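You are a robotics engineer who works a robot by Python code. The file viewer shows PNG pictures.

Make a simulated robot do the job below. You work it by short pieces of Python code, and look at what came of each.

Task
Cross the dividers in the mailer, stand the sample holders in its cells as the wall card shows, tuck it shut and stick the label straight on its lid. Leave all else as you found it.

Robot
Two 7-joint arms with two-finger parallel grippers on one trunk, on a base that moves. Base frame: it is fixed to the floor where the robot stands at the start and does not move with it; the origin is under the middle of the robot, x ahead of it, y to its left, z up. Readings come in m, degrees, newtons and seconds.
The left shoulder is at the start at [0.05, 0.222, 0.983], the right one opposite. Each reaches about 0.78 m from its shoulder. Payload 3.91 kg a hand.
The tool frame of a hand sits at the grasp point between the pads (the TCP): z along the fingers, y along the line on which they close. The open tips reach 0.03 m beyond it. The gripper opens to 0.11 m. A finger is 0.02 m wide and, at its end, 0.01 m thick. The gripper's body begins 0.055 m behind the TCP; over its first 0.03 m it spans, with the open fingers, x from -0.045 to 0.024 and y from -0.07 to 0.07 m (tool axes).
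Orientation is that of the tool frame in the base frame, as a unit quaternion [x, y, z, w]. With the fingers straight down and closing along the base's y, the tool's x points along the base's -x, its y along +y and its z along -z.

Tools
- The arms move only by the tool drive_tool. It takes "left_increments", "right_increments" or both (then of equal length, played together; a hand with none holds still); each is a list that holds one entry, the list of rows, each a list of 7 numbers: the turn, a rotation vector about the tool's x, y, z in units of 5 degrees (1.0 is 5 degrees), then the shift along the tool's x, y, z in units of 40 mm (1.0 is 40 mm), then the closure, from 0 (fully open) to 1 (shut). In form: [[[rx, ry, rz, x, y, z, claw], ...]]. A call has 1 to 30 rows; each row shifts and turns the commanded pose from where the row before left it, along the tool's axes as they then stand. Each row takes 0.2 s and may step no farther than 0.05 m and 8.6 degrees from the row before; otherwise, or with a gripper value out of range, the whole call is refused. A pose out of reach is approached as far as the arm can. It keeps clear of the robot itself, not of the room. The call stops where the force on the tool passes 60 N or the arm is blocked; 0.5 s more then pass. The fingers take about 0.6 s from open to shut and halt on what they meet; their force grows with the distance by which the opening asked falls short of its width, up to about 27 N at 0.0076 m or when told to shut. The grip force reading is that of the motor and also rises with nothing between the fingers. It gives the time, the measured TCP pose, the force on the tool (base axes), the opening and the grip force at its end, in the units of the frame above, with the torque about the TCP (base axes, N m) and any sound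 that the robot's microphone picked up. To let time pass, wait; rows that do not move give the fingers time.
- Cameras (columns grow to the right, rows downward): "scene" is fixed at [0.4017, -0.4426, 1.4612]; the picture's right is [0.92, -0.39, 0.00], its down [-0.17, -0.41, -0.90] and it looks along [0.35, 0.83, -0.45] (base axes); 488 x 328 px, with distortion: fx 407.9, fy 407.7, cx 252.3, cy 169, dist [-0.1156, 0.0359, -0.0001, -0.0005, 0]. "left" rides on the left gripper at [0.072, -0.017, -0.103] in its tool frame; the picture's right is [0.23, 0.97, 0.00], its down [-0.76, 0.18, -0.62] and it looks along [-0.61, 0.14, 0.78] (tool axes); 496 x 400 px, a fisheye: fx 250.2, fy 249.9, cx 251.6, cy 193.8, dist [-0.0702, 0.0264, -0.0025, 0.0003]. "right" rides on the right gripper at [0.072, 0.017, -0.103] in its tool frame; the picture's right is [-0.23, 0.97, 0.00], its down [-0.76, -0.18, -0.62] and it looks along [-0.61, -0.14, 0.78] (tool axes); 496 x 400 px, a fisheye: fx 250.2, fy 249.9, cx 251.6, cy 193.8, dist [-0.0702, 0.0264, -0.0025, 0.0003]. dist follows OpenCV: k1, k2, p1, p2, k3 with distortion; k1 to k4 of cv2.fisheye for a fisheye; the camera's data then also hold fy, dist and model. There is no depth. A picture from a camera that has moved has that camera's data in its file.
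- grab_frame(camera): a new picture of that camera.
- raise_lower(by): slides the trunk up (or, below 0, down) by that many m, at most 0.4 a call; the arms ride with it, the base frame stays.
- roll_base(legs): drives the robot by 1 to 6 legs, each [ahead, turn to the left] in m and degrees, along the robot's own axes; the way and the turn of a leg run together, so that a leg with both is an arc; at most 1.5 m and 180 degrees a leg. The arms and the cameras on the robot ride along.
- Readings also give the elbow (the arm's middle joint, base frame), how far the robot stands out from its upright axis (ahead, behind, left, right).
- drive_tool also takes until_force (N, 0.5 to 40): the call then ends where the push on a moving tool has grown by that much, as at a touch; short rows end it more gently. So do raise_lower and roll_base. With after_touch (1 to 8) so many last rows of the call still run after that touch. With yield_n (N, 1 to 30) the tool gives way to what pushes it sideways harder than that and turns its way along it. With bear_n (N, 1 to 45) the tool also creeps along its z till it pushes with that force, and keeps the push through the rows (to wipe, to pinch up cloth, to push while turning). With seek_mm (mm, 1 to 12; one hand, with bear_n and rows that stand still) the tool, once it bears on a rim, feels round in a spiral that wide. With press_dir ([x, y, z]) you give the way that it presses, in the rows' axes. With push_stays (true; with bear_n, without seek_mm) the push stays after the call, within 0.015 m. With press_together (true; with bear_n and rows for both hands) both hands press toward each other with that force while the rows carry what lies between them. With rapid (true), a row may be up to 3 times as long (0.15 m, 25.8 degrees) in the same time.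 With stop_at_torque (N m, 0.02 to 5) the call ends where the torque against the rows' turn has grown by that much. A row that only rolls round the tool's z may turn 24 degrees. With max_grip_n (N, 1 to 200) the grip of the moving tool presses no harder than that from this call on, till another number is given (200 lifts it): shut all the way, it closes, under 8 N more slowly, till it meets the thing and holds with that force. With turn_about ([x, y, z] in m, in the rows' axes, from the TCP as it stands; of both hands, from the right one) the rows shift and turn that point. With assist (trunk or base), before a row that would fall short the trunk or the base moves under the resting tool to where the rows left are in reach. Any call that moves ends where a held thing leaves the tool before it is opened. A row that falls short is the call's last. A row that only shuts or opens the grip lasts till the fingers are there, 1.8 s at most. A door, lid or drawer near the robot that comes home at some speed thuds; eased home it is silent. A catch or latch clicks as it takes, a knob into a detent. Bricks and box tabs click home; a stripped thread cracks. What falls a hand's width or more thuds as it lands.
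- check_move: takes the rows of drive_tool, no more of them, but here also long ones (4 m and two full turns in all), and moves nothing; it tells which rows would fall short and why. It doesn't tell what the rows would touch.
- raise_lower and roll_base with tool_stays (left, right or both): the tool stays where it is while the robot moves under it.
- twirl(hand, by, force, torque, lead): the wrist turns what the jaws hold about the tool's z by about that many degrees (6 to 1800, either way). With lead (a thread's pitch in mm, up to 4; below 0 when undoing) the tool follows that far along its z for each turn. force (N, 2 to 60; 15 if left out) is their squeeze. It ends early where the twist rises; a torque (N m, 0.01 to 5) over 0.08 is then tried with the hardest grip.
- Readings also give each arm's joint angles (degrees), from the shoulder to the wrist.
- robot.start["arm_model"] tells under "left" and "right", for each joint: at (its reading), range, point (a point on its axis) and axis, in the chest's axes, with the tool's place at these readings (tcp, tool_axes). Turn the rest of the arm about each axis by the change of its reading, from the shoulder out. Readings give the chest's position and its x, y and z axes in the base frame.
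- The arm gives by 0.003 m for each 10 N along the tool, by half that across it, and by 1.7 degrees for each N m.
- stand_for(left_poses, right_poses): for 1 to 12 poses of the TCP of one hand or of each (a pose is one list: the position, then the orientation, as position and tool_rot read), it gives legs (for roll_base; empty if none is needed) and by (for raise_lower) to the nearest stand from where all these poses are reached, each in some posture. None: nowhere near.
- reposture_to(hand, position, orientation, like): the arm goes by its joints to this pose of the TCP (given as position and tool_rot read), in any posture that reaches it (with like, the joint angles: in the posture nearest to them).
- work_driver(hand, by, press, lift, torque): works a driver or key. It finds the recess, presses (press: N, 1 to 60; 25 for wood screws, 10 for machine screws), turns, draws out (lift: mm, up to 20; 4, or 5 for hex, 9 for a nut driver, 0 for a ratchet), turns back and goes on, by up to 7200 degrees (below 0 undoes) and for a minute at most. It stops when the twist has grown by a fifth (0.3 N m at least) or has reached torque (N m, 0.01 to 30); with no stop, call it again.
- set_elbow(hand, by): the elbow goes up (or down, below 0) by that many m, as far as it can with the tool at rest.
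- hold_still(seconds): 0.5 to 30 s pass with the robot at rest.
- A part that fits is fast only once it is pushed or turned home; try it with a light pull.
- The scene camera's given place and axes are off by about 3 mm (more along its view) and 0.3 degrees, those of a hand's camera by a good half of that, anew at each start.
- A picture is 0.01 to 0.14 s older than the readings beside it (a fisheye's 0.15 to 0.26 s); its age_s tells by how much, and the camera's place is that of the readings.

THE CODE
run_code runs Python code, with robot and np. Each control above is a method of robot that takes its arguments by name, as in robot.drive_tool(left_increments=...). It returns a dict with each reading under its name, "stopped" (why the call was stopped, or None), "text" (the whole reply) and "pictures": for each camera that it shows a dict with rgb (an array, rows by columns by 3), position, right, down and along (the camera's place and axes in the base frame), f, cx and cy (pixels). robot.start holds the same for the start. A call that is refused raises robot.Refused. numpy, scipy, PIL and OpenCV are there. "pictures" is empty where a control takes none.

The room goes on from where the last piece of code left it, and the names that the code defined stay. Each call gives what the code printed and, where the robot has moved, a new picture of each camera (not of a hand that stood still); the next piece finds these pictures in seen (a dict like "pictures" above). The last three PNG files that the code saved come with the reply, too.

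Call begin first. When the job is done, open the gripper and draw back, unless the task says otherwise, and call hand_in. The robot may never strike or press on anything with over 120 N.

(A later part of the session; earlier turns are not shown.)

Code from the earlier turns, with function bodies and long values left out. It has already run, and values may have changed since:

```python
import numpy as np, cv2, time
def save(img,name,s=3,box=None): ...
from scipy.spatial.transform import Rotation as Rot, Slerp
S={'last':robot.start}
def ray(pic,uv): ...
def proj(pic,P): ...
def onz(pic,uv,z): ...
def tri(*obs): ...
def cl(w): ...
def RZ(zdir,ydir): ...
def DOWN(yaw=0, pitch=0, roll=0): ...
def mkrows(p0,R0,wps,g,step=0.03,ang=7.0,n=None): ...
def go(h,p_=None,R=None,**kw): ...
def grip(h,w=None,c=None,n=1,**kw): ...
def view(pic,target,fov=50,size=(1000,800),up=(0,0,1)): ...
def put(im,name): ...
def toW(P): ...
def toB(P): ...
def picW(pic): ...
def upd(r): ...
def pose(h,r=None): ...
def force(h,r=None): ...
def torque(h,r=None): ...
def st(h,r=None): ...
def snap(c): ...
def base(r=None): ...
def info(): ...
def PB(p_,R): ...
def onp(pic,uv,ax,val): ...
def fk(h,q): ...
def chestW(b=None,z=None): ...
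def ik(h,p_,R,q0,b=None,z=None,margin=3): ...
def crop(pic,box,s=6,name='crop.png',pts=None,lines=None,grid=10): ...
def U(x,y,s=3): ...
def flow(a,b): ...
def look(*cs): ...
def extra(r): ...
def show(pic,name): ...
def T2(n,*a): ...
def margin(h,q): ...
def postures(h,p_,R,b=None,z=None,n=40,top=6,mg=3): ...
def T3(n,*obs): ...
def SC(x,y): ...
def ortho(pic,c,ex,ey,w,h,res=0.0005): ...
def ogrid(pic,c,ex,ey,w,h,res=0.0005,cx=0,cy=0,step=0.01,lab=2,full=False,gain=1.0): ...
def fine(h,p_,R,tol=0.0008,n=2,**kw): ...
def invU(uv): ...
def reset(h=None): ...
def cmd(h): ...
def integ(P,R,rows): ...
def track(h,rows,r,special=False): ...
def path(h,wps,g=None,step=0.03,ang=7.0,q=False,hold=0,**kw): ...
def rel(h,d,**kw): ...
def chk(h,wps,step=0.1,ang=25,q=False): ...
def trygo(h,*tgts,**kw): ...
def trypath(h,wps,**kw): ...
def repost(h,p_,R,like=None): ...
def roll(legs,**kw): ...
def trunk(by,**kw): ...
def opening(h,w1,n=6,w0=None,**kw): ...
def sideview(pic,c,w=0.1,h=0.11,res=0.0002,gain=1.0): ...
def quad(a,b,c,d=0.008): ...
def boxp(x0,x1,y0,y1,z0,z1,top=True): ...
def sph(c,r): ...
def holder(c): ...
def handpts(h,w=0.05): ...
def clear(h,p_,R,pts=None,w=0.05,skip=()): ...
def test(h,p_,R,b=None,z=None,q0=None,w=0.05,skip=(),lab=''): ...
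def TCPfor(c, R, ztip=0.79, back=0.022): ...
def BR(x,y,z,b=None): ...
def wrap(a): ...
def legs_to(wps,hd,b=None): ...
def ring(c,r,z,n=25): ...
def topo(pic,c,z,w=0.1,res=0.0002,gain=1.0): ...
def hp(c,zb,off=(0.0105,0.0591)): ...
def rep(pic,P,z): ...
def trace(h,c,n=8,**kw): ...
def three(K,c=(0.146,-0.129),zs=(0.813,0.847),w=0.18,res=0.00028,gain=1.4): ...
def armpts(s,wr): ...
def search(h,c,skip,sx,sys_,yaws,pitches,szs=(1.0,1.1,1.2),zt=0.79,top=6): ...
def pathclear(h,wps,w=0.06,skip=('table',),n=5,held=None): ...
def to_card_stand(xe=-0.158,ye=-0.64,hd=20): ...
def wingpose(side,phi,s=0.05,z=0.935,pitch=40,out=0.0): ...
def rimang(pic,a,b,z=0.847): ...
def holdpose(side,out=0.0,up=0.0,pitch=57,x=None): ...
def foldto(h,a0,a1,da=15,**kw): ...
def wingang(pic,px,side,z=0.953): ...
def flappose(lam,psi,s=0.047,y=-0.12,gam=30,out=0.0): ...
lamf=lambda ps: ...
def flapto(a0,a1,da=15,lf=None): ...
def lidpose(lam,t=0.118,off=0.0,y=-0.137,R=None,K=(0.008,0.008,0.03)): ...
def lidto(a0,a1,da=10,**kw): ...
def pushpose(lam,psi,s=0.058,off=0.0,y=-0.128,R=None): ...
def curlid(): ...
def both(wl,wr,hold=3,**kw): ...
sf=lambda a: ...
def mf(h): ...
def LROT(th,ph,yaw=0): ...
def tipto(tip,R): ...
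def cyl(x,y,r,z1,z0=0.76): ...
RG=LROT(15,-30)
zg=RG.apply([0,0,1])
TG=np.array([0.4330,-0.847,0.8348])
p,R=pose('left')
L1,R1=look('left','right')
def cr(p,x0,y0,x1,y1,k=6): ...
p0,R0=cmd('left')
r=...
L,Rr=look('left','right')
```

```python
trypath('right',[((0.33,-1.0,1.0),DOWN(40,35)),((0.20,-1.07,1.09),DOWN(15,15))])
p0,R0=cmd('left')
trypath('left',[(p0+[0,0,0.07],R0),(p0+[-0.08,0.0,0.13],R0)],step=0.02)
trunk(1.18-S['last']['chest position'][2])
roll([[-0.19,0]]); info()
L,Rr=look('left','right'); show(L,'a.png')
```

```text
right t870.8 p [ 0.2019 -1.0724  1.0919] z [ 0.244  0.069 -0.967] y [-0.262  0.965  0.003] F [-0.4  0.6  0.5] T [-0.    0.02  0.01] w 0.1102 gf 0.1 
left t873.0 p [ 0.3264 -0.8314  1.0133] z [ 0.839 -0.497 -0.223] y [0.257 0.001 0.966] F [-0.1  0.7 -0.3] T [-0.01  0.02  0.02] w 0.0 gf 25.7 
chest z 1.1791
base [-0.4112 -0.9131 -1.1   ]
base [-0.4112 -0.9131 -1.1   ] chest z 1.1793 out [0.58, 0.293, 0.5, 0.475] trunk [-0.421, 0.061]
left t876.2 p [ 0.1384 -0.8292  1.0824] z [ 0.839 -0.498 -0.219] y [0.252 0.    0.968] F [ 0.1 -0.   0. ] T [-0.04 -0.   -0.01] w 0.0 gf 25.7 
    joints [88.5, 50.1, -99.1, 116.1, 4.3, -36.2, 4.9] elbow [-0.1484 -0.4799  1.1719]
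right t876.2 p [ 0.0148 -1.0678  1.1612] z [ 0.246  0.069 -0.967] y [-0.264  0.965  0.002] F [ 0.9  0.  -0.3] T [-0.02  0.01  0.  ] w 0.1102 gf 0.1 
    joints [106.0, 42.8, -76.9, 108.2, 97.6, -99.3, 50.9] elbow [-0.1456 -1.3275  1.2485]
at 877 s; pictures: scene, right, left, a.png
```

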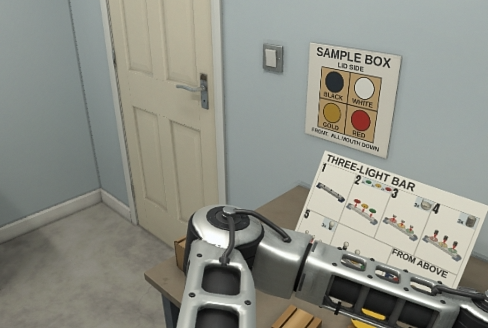

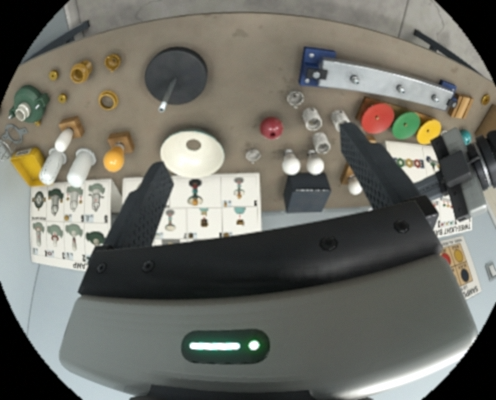

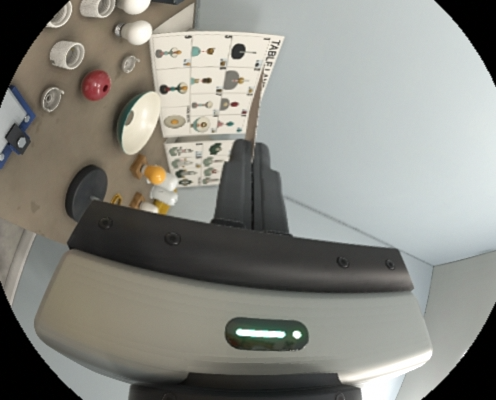

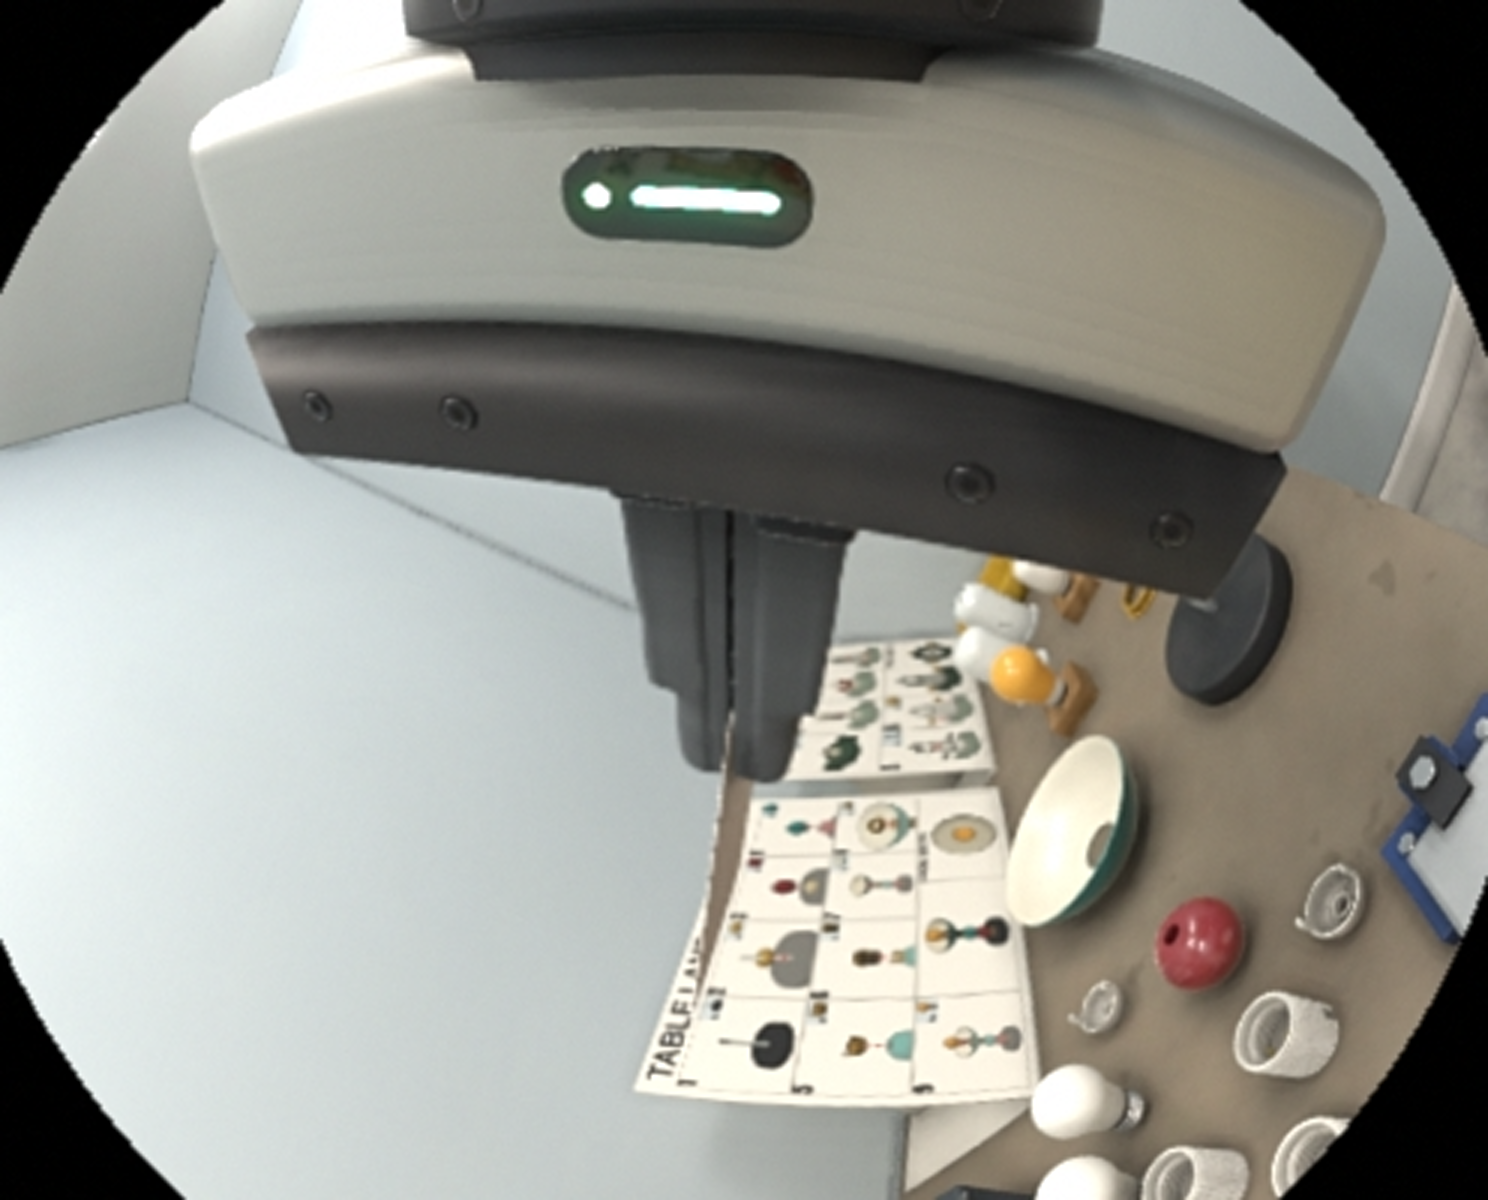

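```python
Lg=legs_to([(-0.385,-0.20)],0); print(Lg)
roll(Lg); info()
L,Rr,Sc=look('left','right','scene'); show(L,'a.png'); save(Sc['rgb'],'c.png',2)
```

```text
[[0, np.float64(88.94898715540273)], [np.float64(0.7137026366589113), 0], [0, np.float64(-87.84898715540277)]]
base [-0.3872 -0.21    1.3   ]
base [-0.3872 -0.21    1.3   ] chest z 1.1792 out [0.581, 0.293, 0.5, 0.475] trunk [-0.421, 0.061]
left t888.1 p [ 0.157  -0.1054  1.0835] z [ 0.857 -0.467 -0.219] y [0.252 0.009 0.968] F [-0.2 -0.2 -0.2] T [0.   0.   0.01] w 0.0 gf 25.1 
    joints [88.3, 50.1, -98.9, 116.0, 4.3, -36.2, 4.8] elbow [-0.1425  0.2311  1.1713]
right t888.1 p [ 0.0405 -0.348   1.161 ] z [ 0.243  0.076 -0.967] y [-0.299  0.954  0.   ] F [-0.6  0.7 -0.2] T [0.06 0.02 0.02] w 0.1102 gf 0.0 
    joints [105.9, 42.7, -76.9, 108.3, 97.5, -99.3, 51.0] elbow [-0.1111 -0.6124  1.2464]
at 889 s; pictures: scene, right, left, a.png, c.png
```

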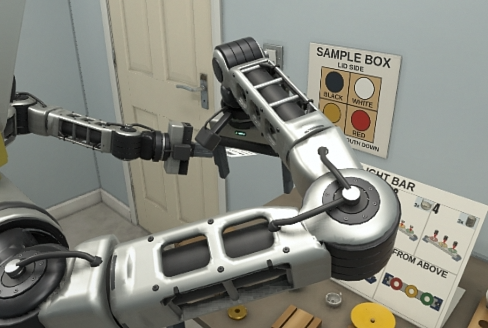

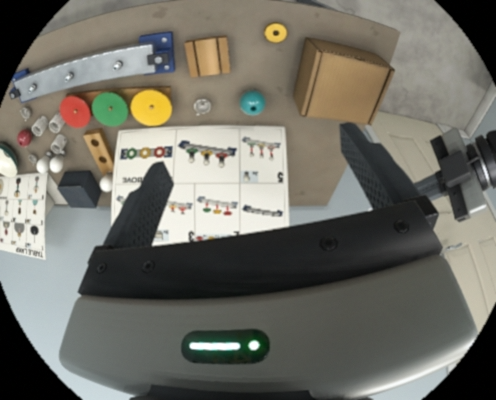

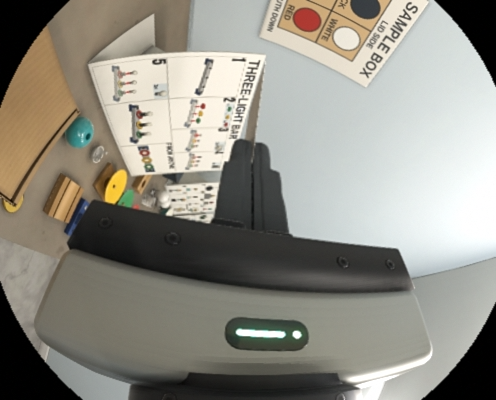

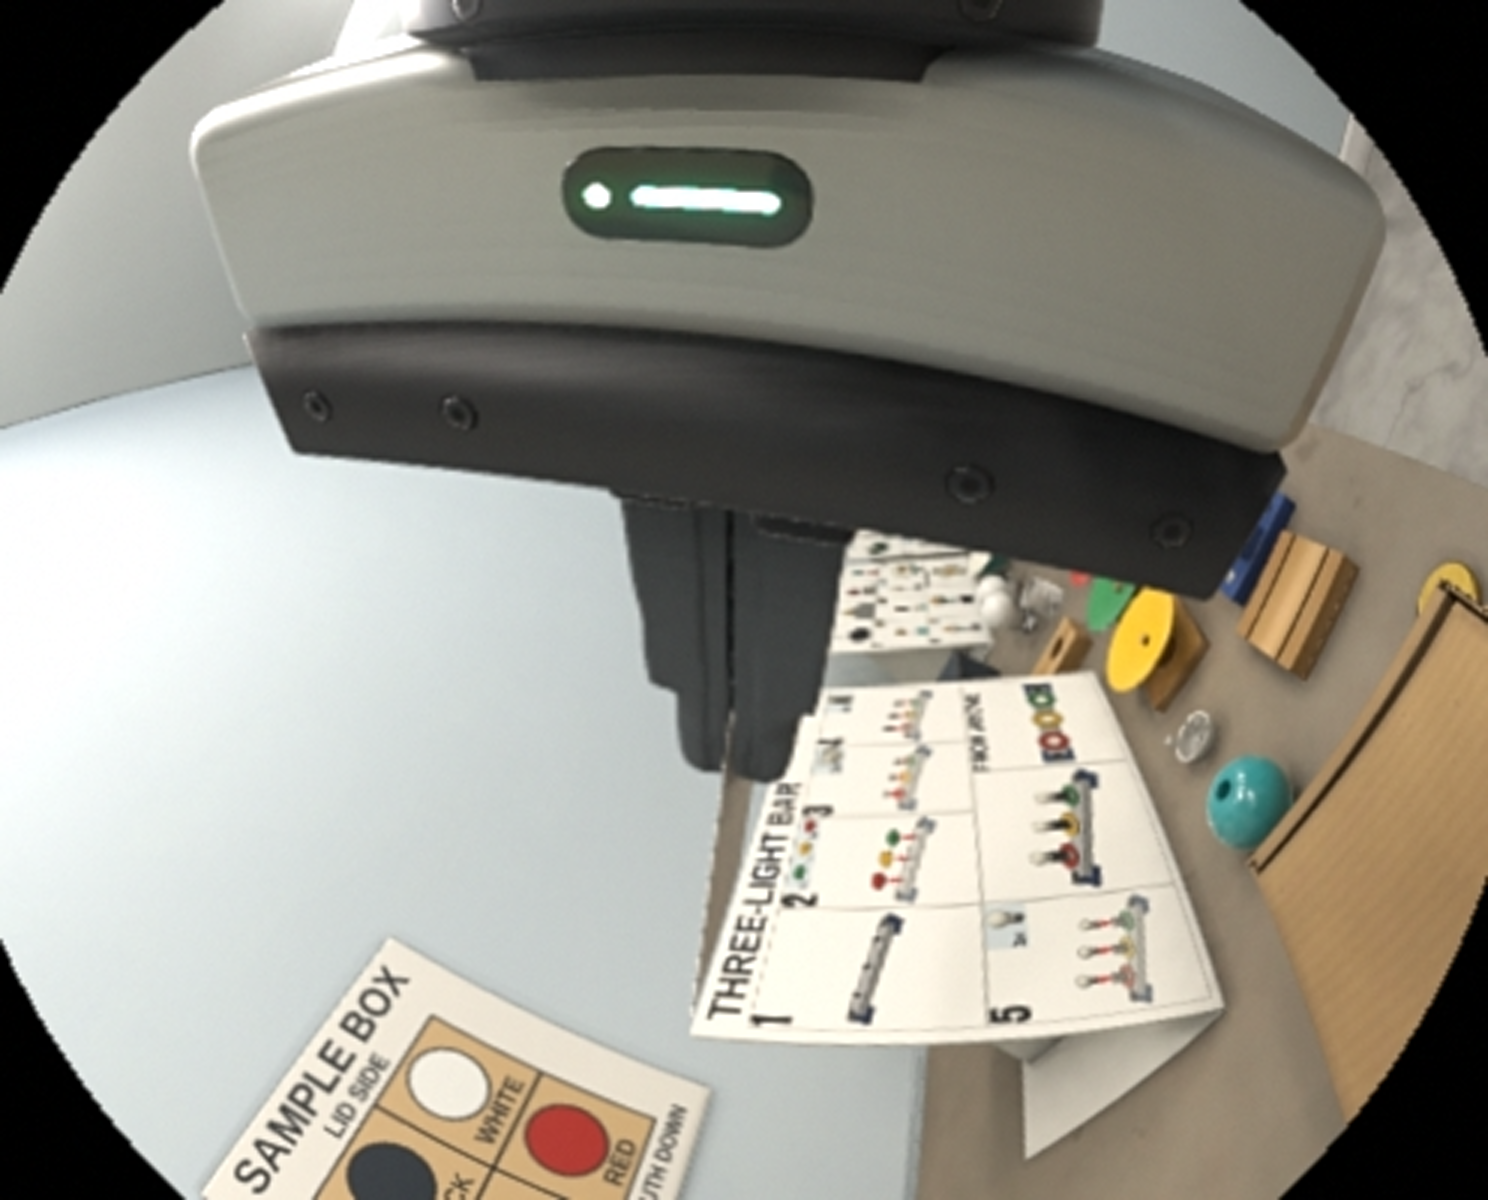

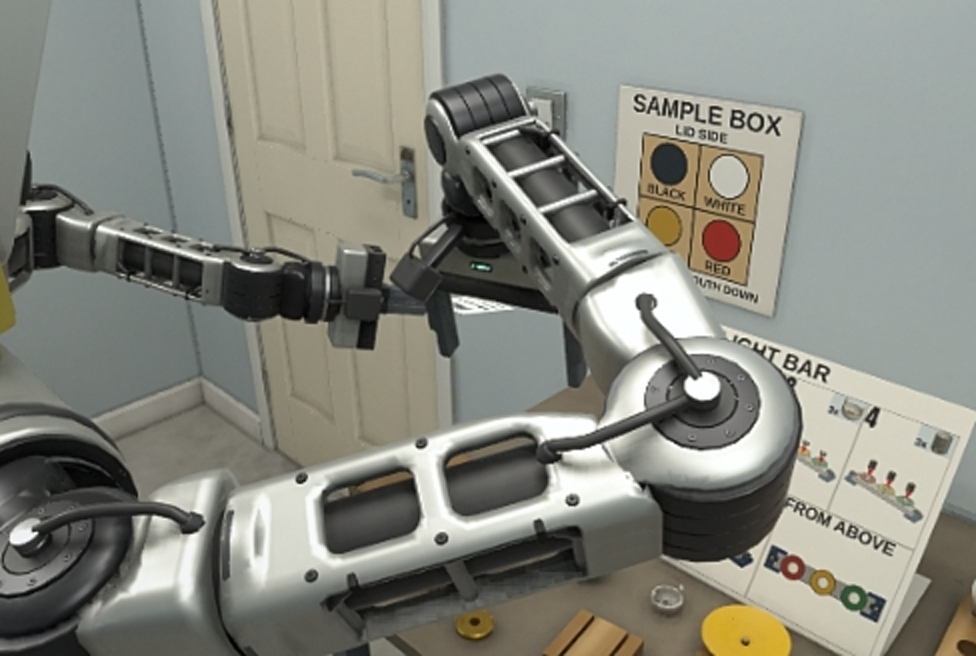

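```python
def labpose(far,th=14,yaw=-0.8,off=(0.0743,-0.0100),ph=-30):
    T=Rot.from_euler('z',yaw,degrees=True)*Rot.from_euler('y',th,degrees=True)
    return tipto(np.array(far,float)-T.apply([off[0],off[1],0]),LROT(th,ph,yaw))
FAR=np.array([0.186,-0.1345,0.845])
wl=[labpose(FAR+[0,0,0.10]),labpose(FAR+[0,0,0.02])]
pathclear('left',wl+[labpose(FAR)],0.0,()); trypath('left',wl,step=0.02)
wr=[((0.12,-0.27,1.07),DOWN(45,18)),((0.165,-0.135,0.985),DOWN(75,22))]
pathclear('right',wr,0.11,()); trypath('right',wr)
L,Rr=look('left','right'); show(Rr,'b.png'); show(L,'a.png')
```

```text
seg [ 0.089 -0.108  0.969] min (83, 'box') err 0.0 q [ 64.  53. -97. 121. -28. -39.  16.]
  seg [ 0.089 -0.108  0.889] min (27, 'lid') err 0.0 q [ 52.  49. -95. 109. -47. -36.  27.]
  seg [ 0.089 -0.108  0.869] min (7, 'lid') err 0.0 q [ 49.  47. -95. 106. -51. -36.  31.]
left t891.2 p [ 0.0865 -0.1068  0.8898] z [ 0.834 -0.51  -0.21 ] y [0.245 0.    0.97 ] F [-0.7  0.1  0.4] T [-0.02 -0.01  0.01] w 0.0 gf 25.7 
  seg [ 0.12 -0.27  1.07] min (999, 'bar') err 0.0 q [ 94.  30. -81.  92.  88. -83.  18.]
  seg [ 0.165 -0.135  0.985] min (107, 'box') err 0.0 q [ 84.   4. -83.  58.  89. -72. -22.]
right t893.9 p [ 0.1653 -0.1364  0.9852] z [ 0.095  0.364 -0.927] y [-0.967  0.255  0.001] F [ 1.   0.2 -0.3] T [-0.    0.02  0.05] w 0.1102 gf 0.1
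at 894 s; pictures: scene, right, left, b.png, a.png
```

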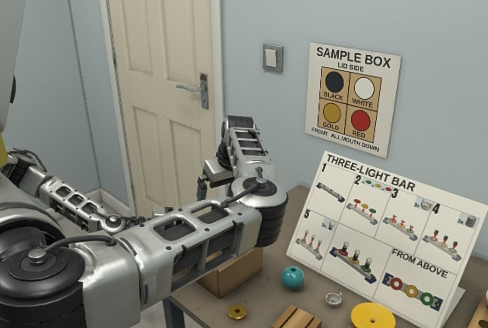

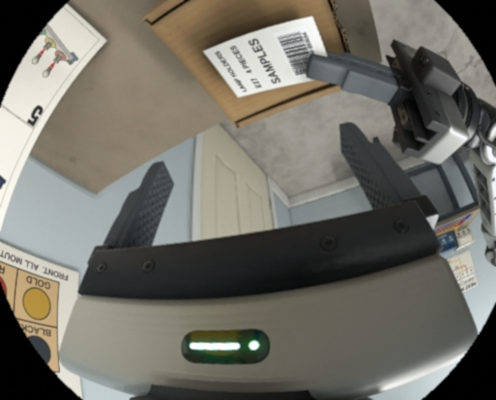

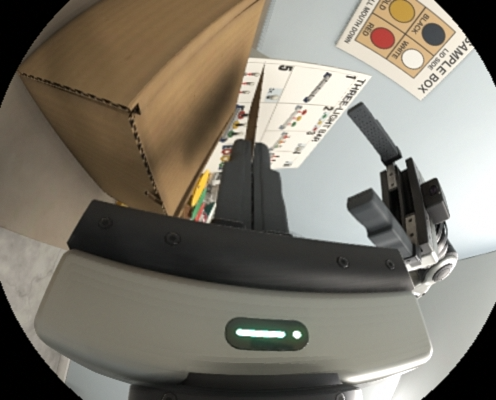

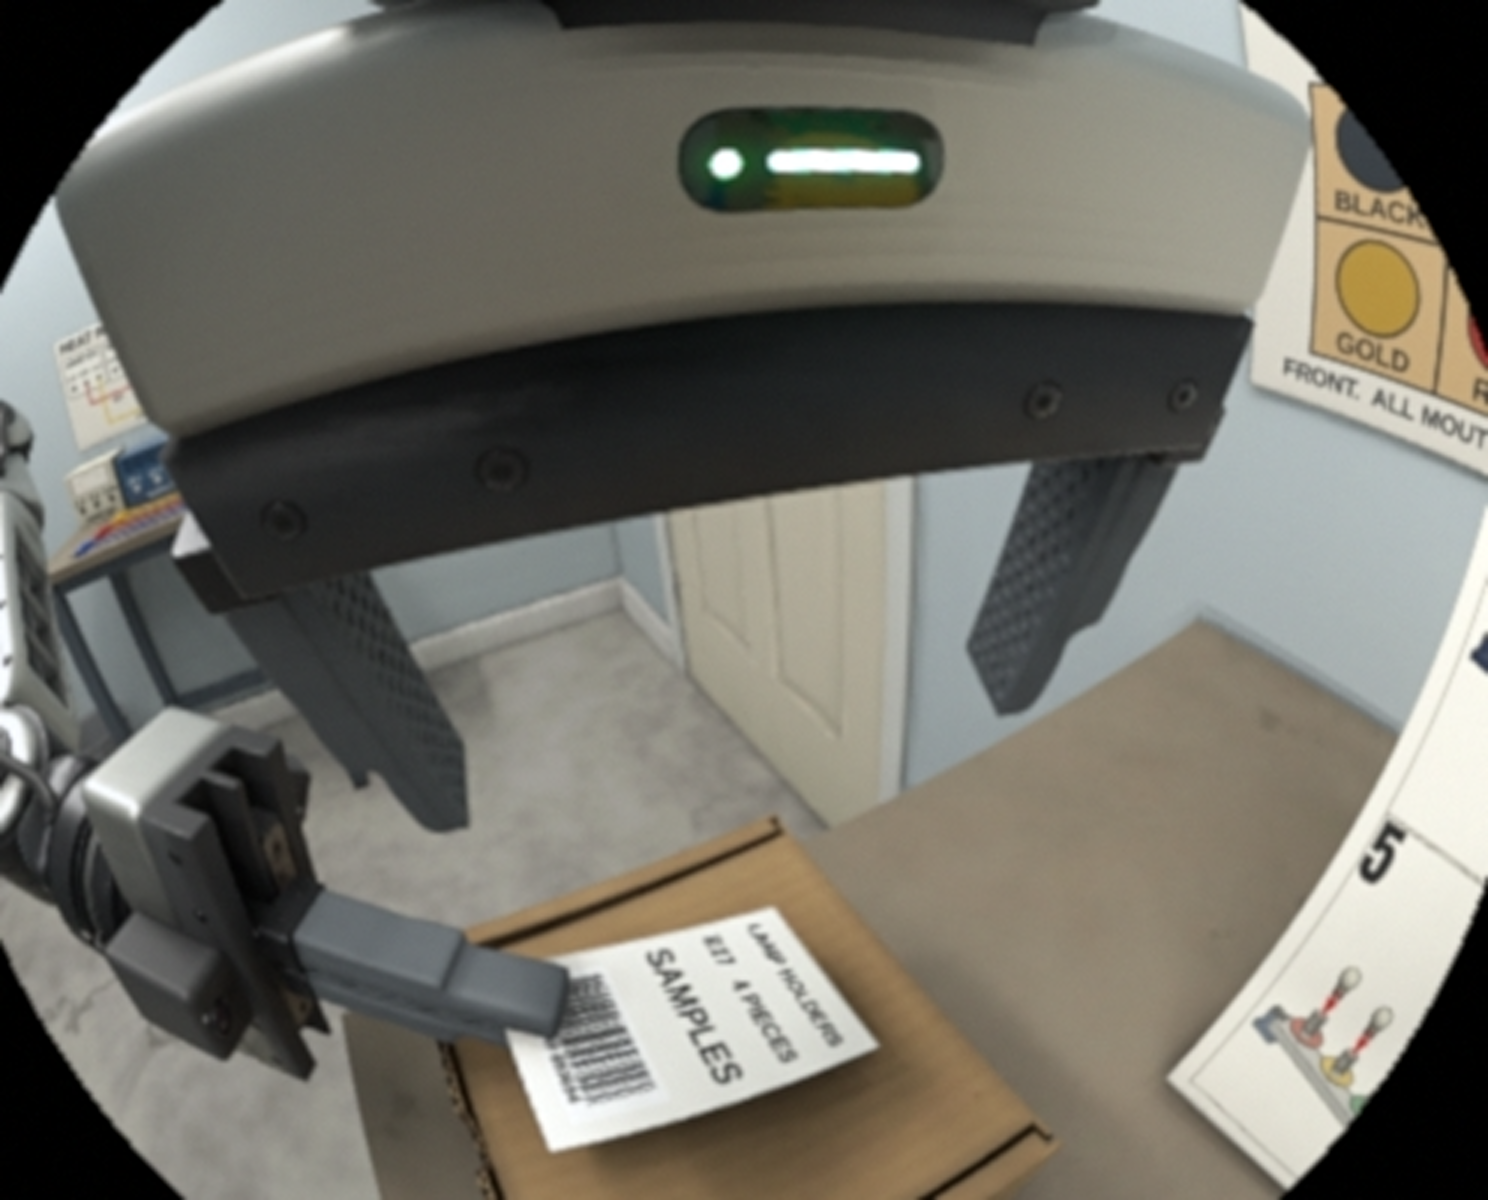

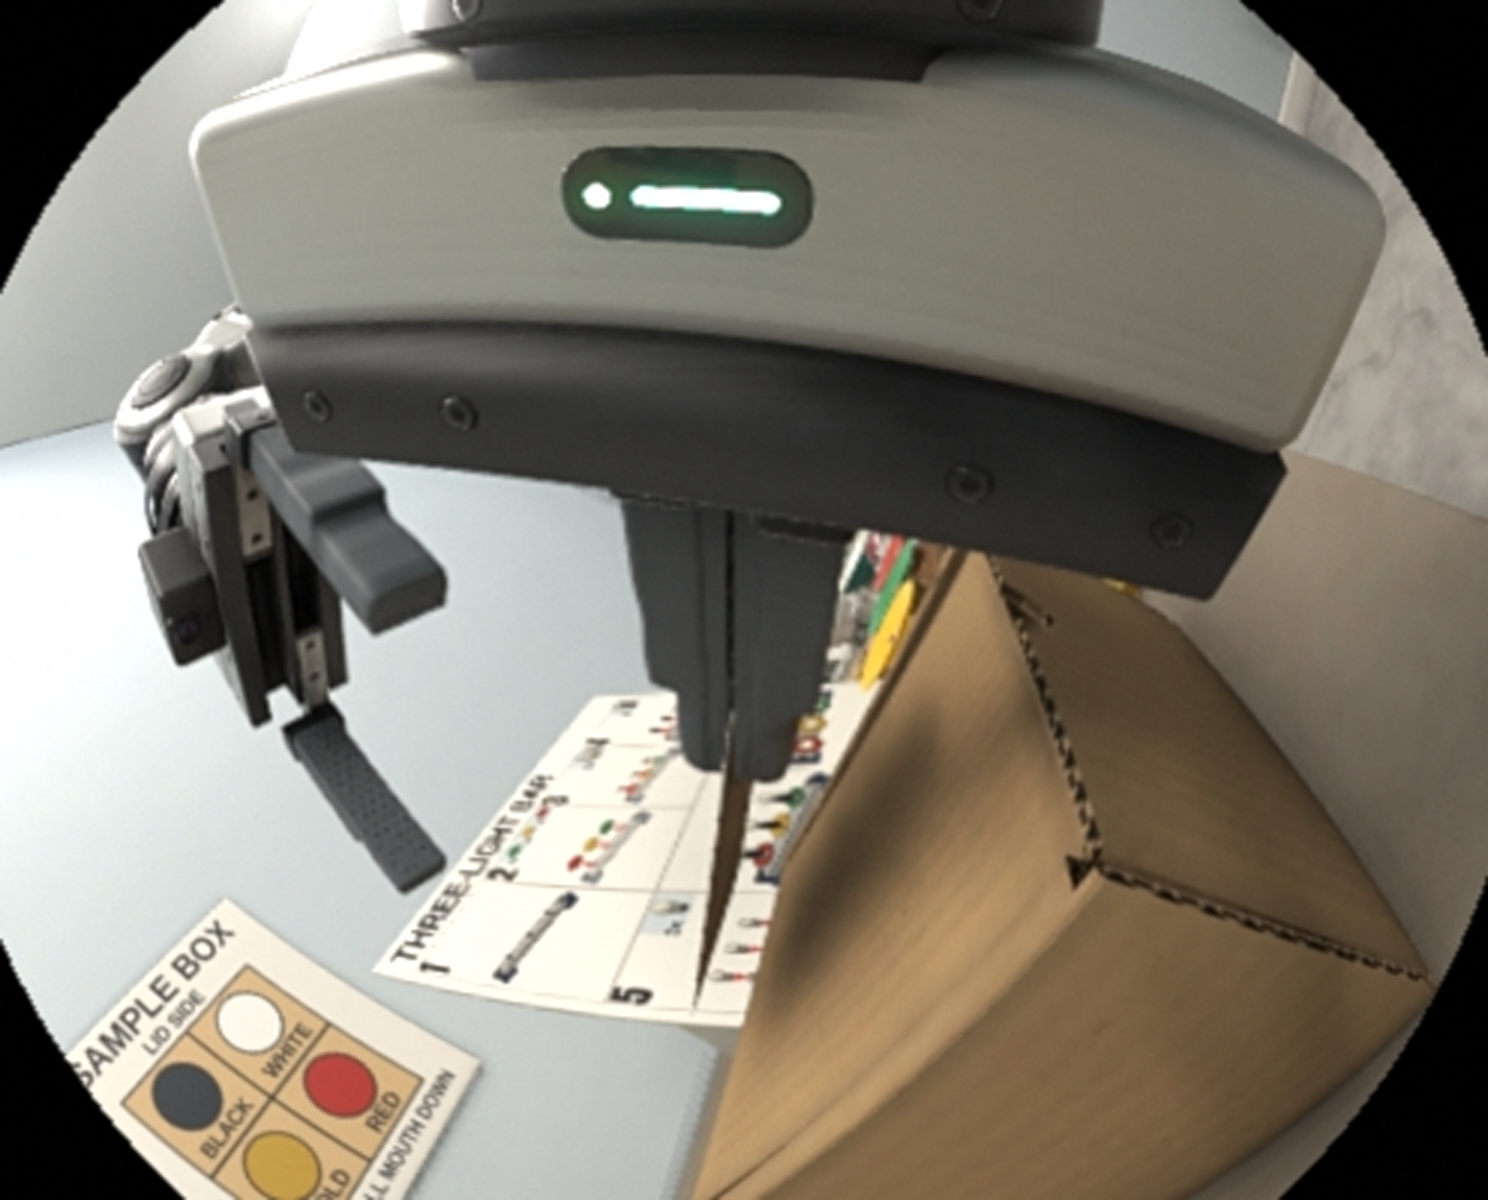

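```python
from scipy import ndimage as ndi
def edgefit(pic,c,ex,ey,a0,a1,b,half=0.006,mode='step',n=24):
    # scan along ey at positions a (along ex); returns b at a=0 and slope angle
    c,ex,ey=map(lambda v:np.array(v,float),(c,ex,ey)); g=pic['rgb'].astype(float); g=g[...,2] if mode=='step' else g.mean(2)
    A=np.linspace(a0,a1,n); B=np.linspace(b-half,b+half,121); out=[]
    for a in A:
        uv=proj(pic,c+a*ex+B[:,None]*ey); v=ndi.map_coordinates(g,[uv[:,1],uv[:,0]],order=3); v=ndi.gaussian_filter1d(v,4)
        s=np.abs(np.gradient(v)) if mode!='dark' else v.max()-v
        w=np.clip(s-0.6*s.max(),0,None); out.append((B*w).sum()/w.sum())
    out=np.array(out); k=np.polyfit(A,out,1); res=out-np.polyval(k,A); ok=np.abs(res)<max(2*res.std(),2e-4); k=np.polyfit(A[ok],out[ok],1)
    return k[1],np.degrees(np.arctan(k[0])),res[ok].std()
def labelframe():
    p,R=pose('left'); T=R*LROT(0,-30).inv(); tip=p+R.apply([0,0,0.03]); M=T.as_matrix()
    return tip+T.apply([0.0293,-0.010,0]),M[:,0],M[:,1]
def measure(K,c,ex,ey,xl=(-0.02,0.04),zl=0.8445):
    l=edgefit(K,c,ex,ey,*xl,0.03); r=edgefit(K,c,ex,ey,-0.04,0.04,-0.03); f=edgefit(K,c,ey,ex,-0.025,0.025,0.045)
    yaw0=np.degrees(np.arctan2(-ey[0],ey[1]))
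    print('label L %.4f %.2f (%.4f) R %.4f %.2f (%.4f) far %.4f %.2f (%.4f)'%(*l,*r,f[0],-f[1],f[2]),'frame yaw %.2f'%yaw0)
    farp=c+f[0]*ex+(l[0]+r[0])/2*ey+np.tan(np.radians((l[1]+r[1])/2))*0.045*ey; print('  far mid',farp.round(4),'yaw %.2f'%(yaw0+(l[1]+r[1]*1.5-f[1])/3.5))
def lidm(K,xl=(-0.03,0.06),xr=(-0.05,0.06)):
    C=(0.141,-0.1345,0.8445)
    l=edgefit(K,C,(1,0,0),(0,1,0),*xl,0.075,mode='dark'); r=edgefit(K,C,(1,0,0),(0,1,0),*xr,-0.075,mode='dark'); b=edgefit(K,C,(0,1,0),(1,0,0),-0.06,0.06,0.073,mode='step')
    print('lid L %.4f %.2f (%.4f) R %.4f %.2f (%.4f) back %.4f %.2f (%.4f)'%(*l,*r,b[0],-b[1],b[2]),' centre y %.4f'%(C[1]+(l[0]+r[0])/2))
c,ex,ey=labelframe(); measure(Rr,c,ex,ey); lidm(Rr,xr=(0.045,0.065))
trygo('right',((0.16,-0.175,0.985),DOWN(75,14)))
R2=look('right'); c,ex,ey=labelframe(); measure(R2,c,ex,ey); lidm(R2)
put(np.hstack([ogrid(R2,c,-ey,ex,0.12,0.2,0.00025,0,0,step=0.005,lab=2,full=False),ogrid(R2,(0.141,-0.1345,0.8445),(0,-1,0),(1,0,0),0.2,0.2,0.00025,0.1345,0.141,step=0.005,lab=4)]),'a.png')
```

```text
label L 0.0290 -0.31 (0.0000) R -0.0315 -0.41 (0.0001) far 0.0443 -0.31 (0.0000) frame yaw -0.67
  far mid [ 0.1827 -0.1346  0.8657] yaw -1.02
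lid L 0.0752 0.16 (0.0000) R -0.0730 -0.82 (0.0000) back 0.0724 -0.33 (0.0004)  centre y -0.1334
right t895.2 p [ 0.1609 -0.1746  0.9839] z [ 0.066  0.234 -0.97 ] y [-0.966  0.26  -0.003] F [-0.2  0.6 -0.1] T [-0.05 -0.02  0.03] w 0.1102 gf 0.0 
label L 0.0272 -0.24 (0.0001) R -0.0334 -0.32 (0.0001) far 0.0448 -0.31 (0.0000) frame yaw -0.67
  far mid [ 0.1846 -0.1361  0.8655] yaw -0.96
lid L 0.0730 0.31 (0.0001) R -0.0746 -0.60 (0.0000) back 0.0741 -0.21 (0.0005)  centre y -0.1353
at 896 s; pictures: scene, right, a.png
```

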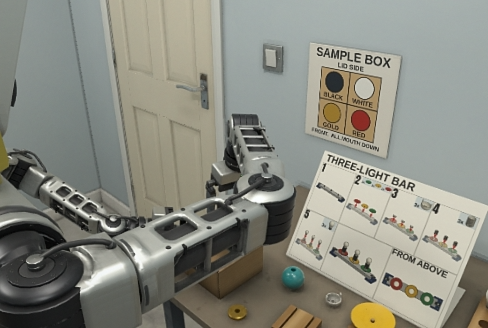

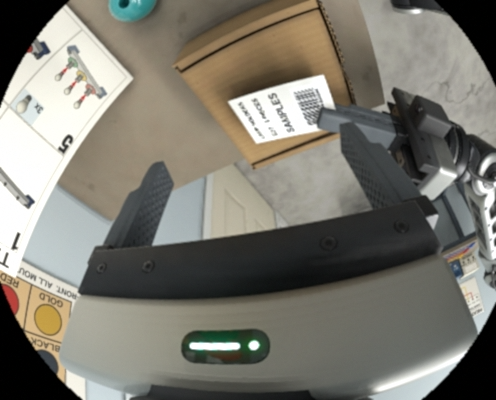

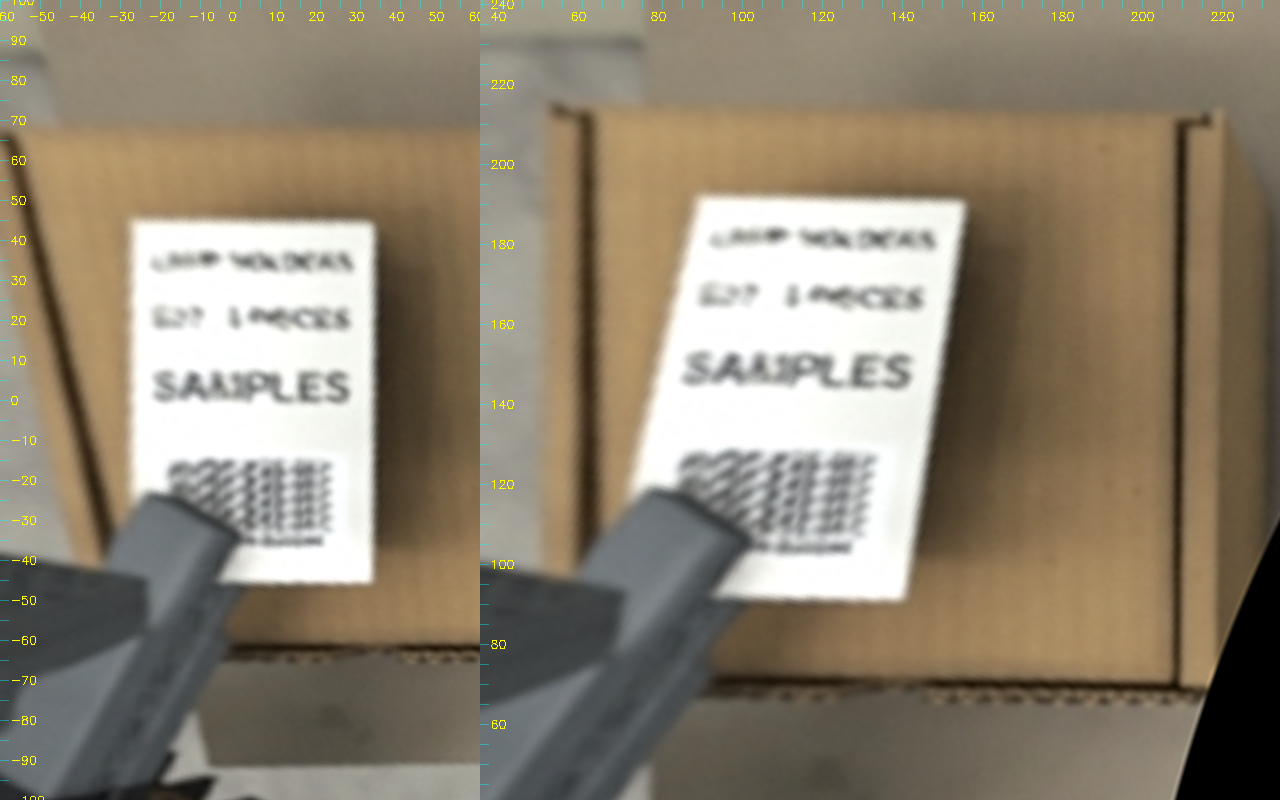

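```python
c,ex,ey=labelframe(); farp=c+0.045*ex
p,R=pose('left'); D=Rot.from_euler('z',0.72,degrees=True)
p1=farp+D.apply(p-farp)+[0.004,0.001,-0.0165]; R1=D*R
print(p1,cmd('left')[0])
r=go('left',p1,R1,step=0.004,hold=3); print(mf('left'))
L,R2=look('left','right'); c,ex,ey=labelframe(); measure(R2,c,ex,ey); lidm(R2)
put(cr(L,560,640,1160,1150,6),'a.png')
```

```text
[ 0.0915 -0.1068  0.8734] [ 0.0878 -0.1075  0.8895]
left t897.3 p [ 0.0928 -0.1064  0.8723] z [ 0.838 -0.502 -0.213] y [0.246 0.001 0.969] F [-0.1 -0.7 -0.8] T [-0.03 -0.03  0.01] w 0.0 gf 25.3 
[-0.13  0.03 -0.18]
label L 0.0276 -0.28 (0.0001) R -0.0332 -0.28 (0.0002) far 0.0437 -0.42 (0.0000) frame yaw -0.15
  far mid [ 0.1887 -0.1347  0.8482] yaw -0.47
lid L 0.0731 0.31 (0.0001) R -0.0746 -0.58 (0.0000) back 0.0740 0.14 (0.0005)  centre y -0.1353
at 898 s; pictures: scene, left, a.png
```

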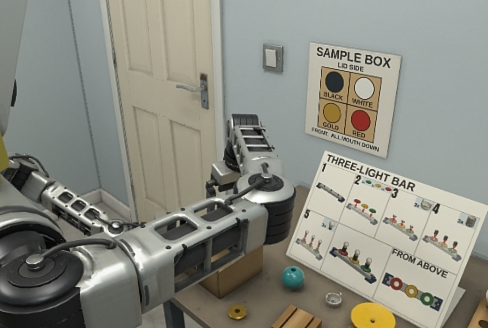

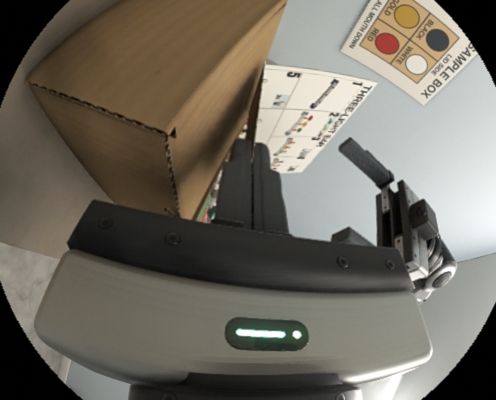

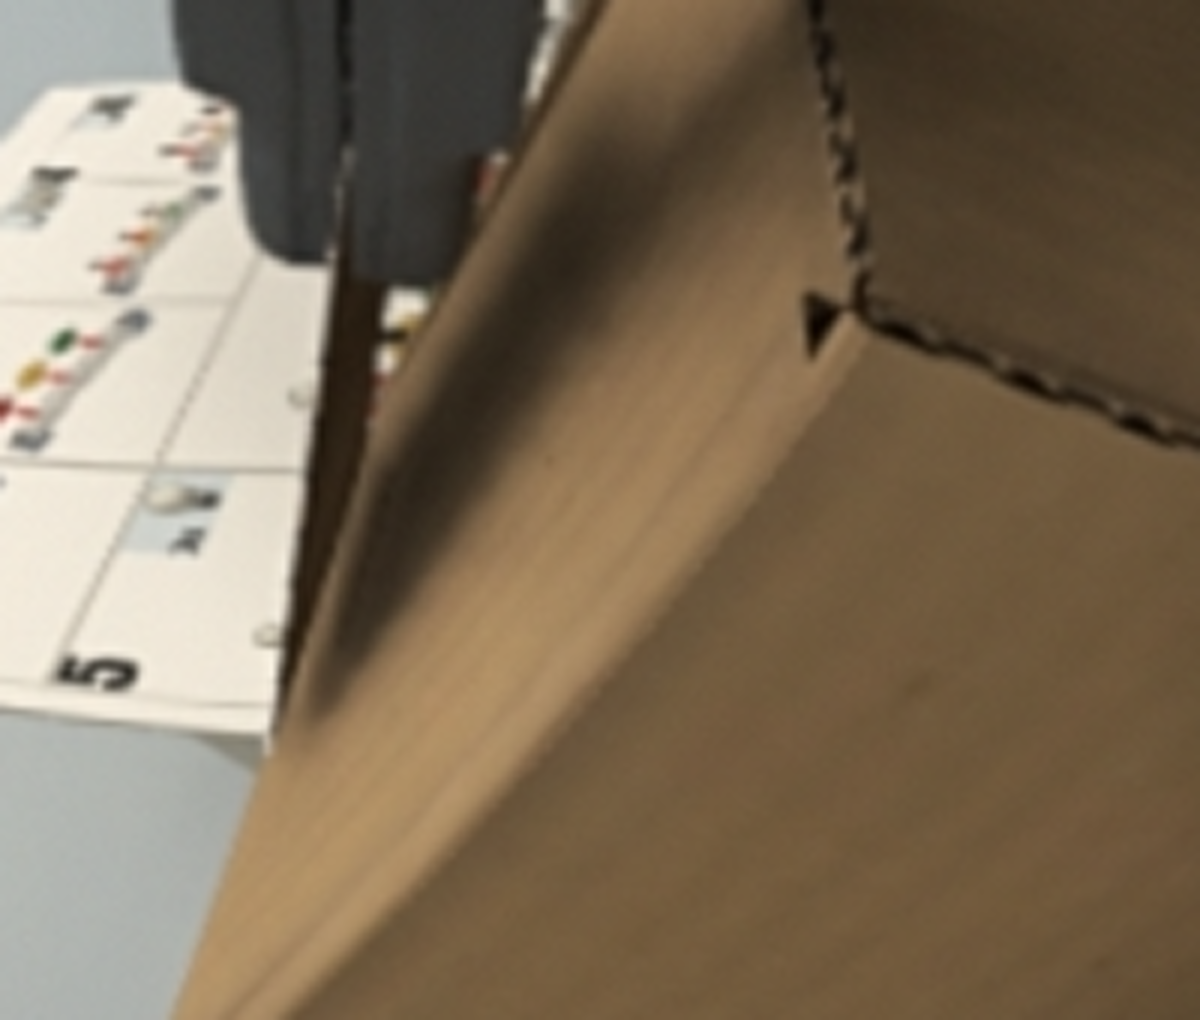

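```python
RN=DOWN(85,15)
def pinpose(x,y,z,R=None): R=RN if R is None else R; return np.array([x,y,z])-R.apply((0.008,0.008,0.03)),R
grip('right',c=1.0,max_grip_n=20)
wr=[pinpose(0.180,-0.135,0.90),pinpose(0.180,-0.135,0.866)]
chk('right',wr+[pinpose(0.18,-0.135,0.84)]); trypath('right',wr,step=0.015)
c,ex,ey=labelframe(); farp=c+0.045*ex
p,R=cmd('left'); D=Rot.from_euler('z',0.25,degrees=True)
go('left',farp+D.apply(p-farp)+[0,0,-0.001],D*R,hold=3)
for i in range(6):
    p0,R0=cmd('left'); r=path('left',[(p0+[0,0,-0.001],R0)],hold=5,q=True)
    print(i,np.round(pose('left')[0],4),mf('left'),r['left_torque'])
    if mf('left')[2]>0.6: break
L,R2=look('left','right'); show(R2,'b.png'); put(cr(L,460,640,1060,1150,6),'a.png')
```

```text
right t901.2 p [ 0.1606 -0.1748  0.9838] z [ 0.065  0.232 -0.971] y [-0.966  0.26  -0.003] F [-0.  -0.5 -0.2] T [ 0.01  0.01 -0.02] w 0.0 gf 8.9 
every row is in reach
right t903.2 p [ 0.188 -0.136  0.895] z [ 0.019  0.258 -0.966] y [-0.996  0.084  0.002] F [-0.1  0.7 -0.3] T [0.01 0.01 0.  ] w 0.0 gf 9.1 
left t904.0 p [ 0.0918 -0.1079  0.8718] z [ 0.845 -0.492 -0.211] y [0.243 0.003 0.97 ] F [ 0.2  0.  -0.1] T [0.01 0.03 0.  ] w 0.0 gf 24.8 
0 [ 0.091  -0.1085  0.871 ] [-0.03  0.12  0.12] [0.01, 0.02, -0.01]
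1 [ 0.0921 -0.1074  0.8699] [-0.06 -0.23  0.01] [0.01, 0.0, -0.03]
2 [ 0.0916 -0.1083  0.8693] [-0.3  -0.3   1.02] [0.06, -0.13, 0.0]
at 908 s; pictures: scene, right, left, b.png, a.png
```

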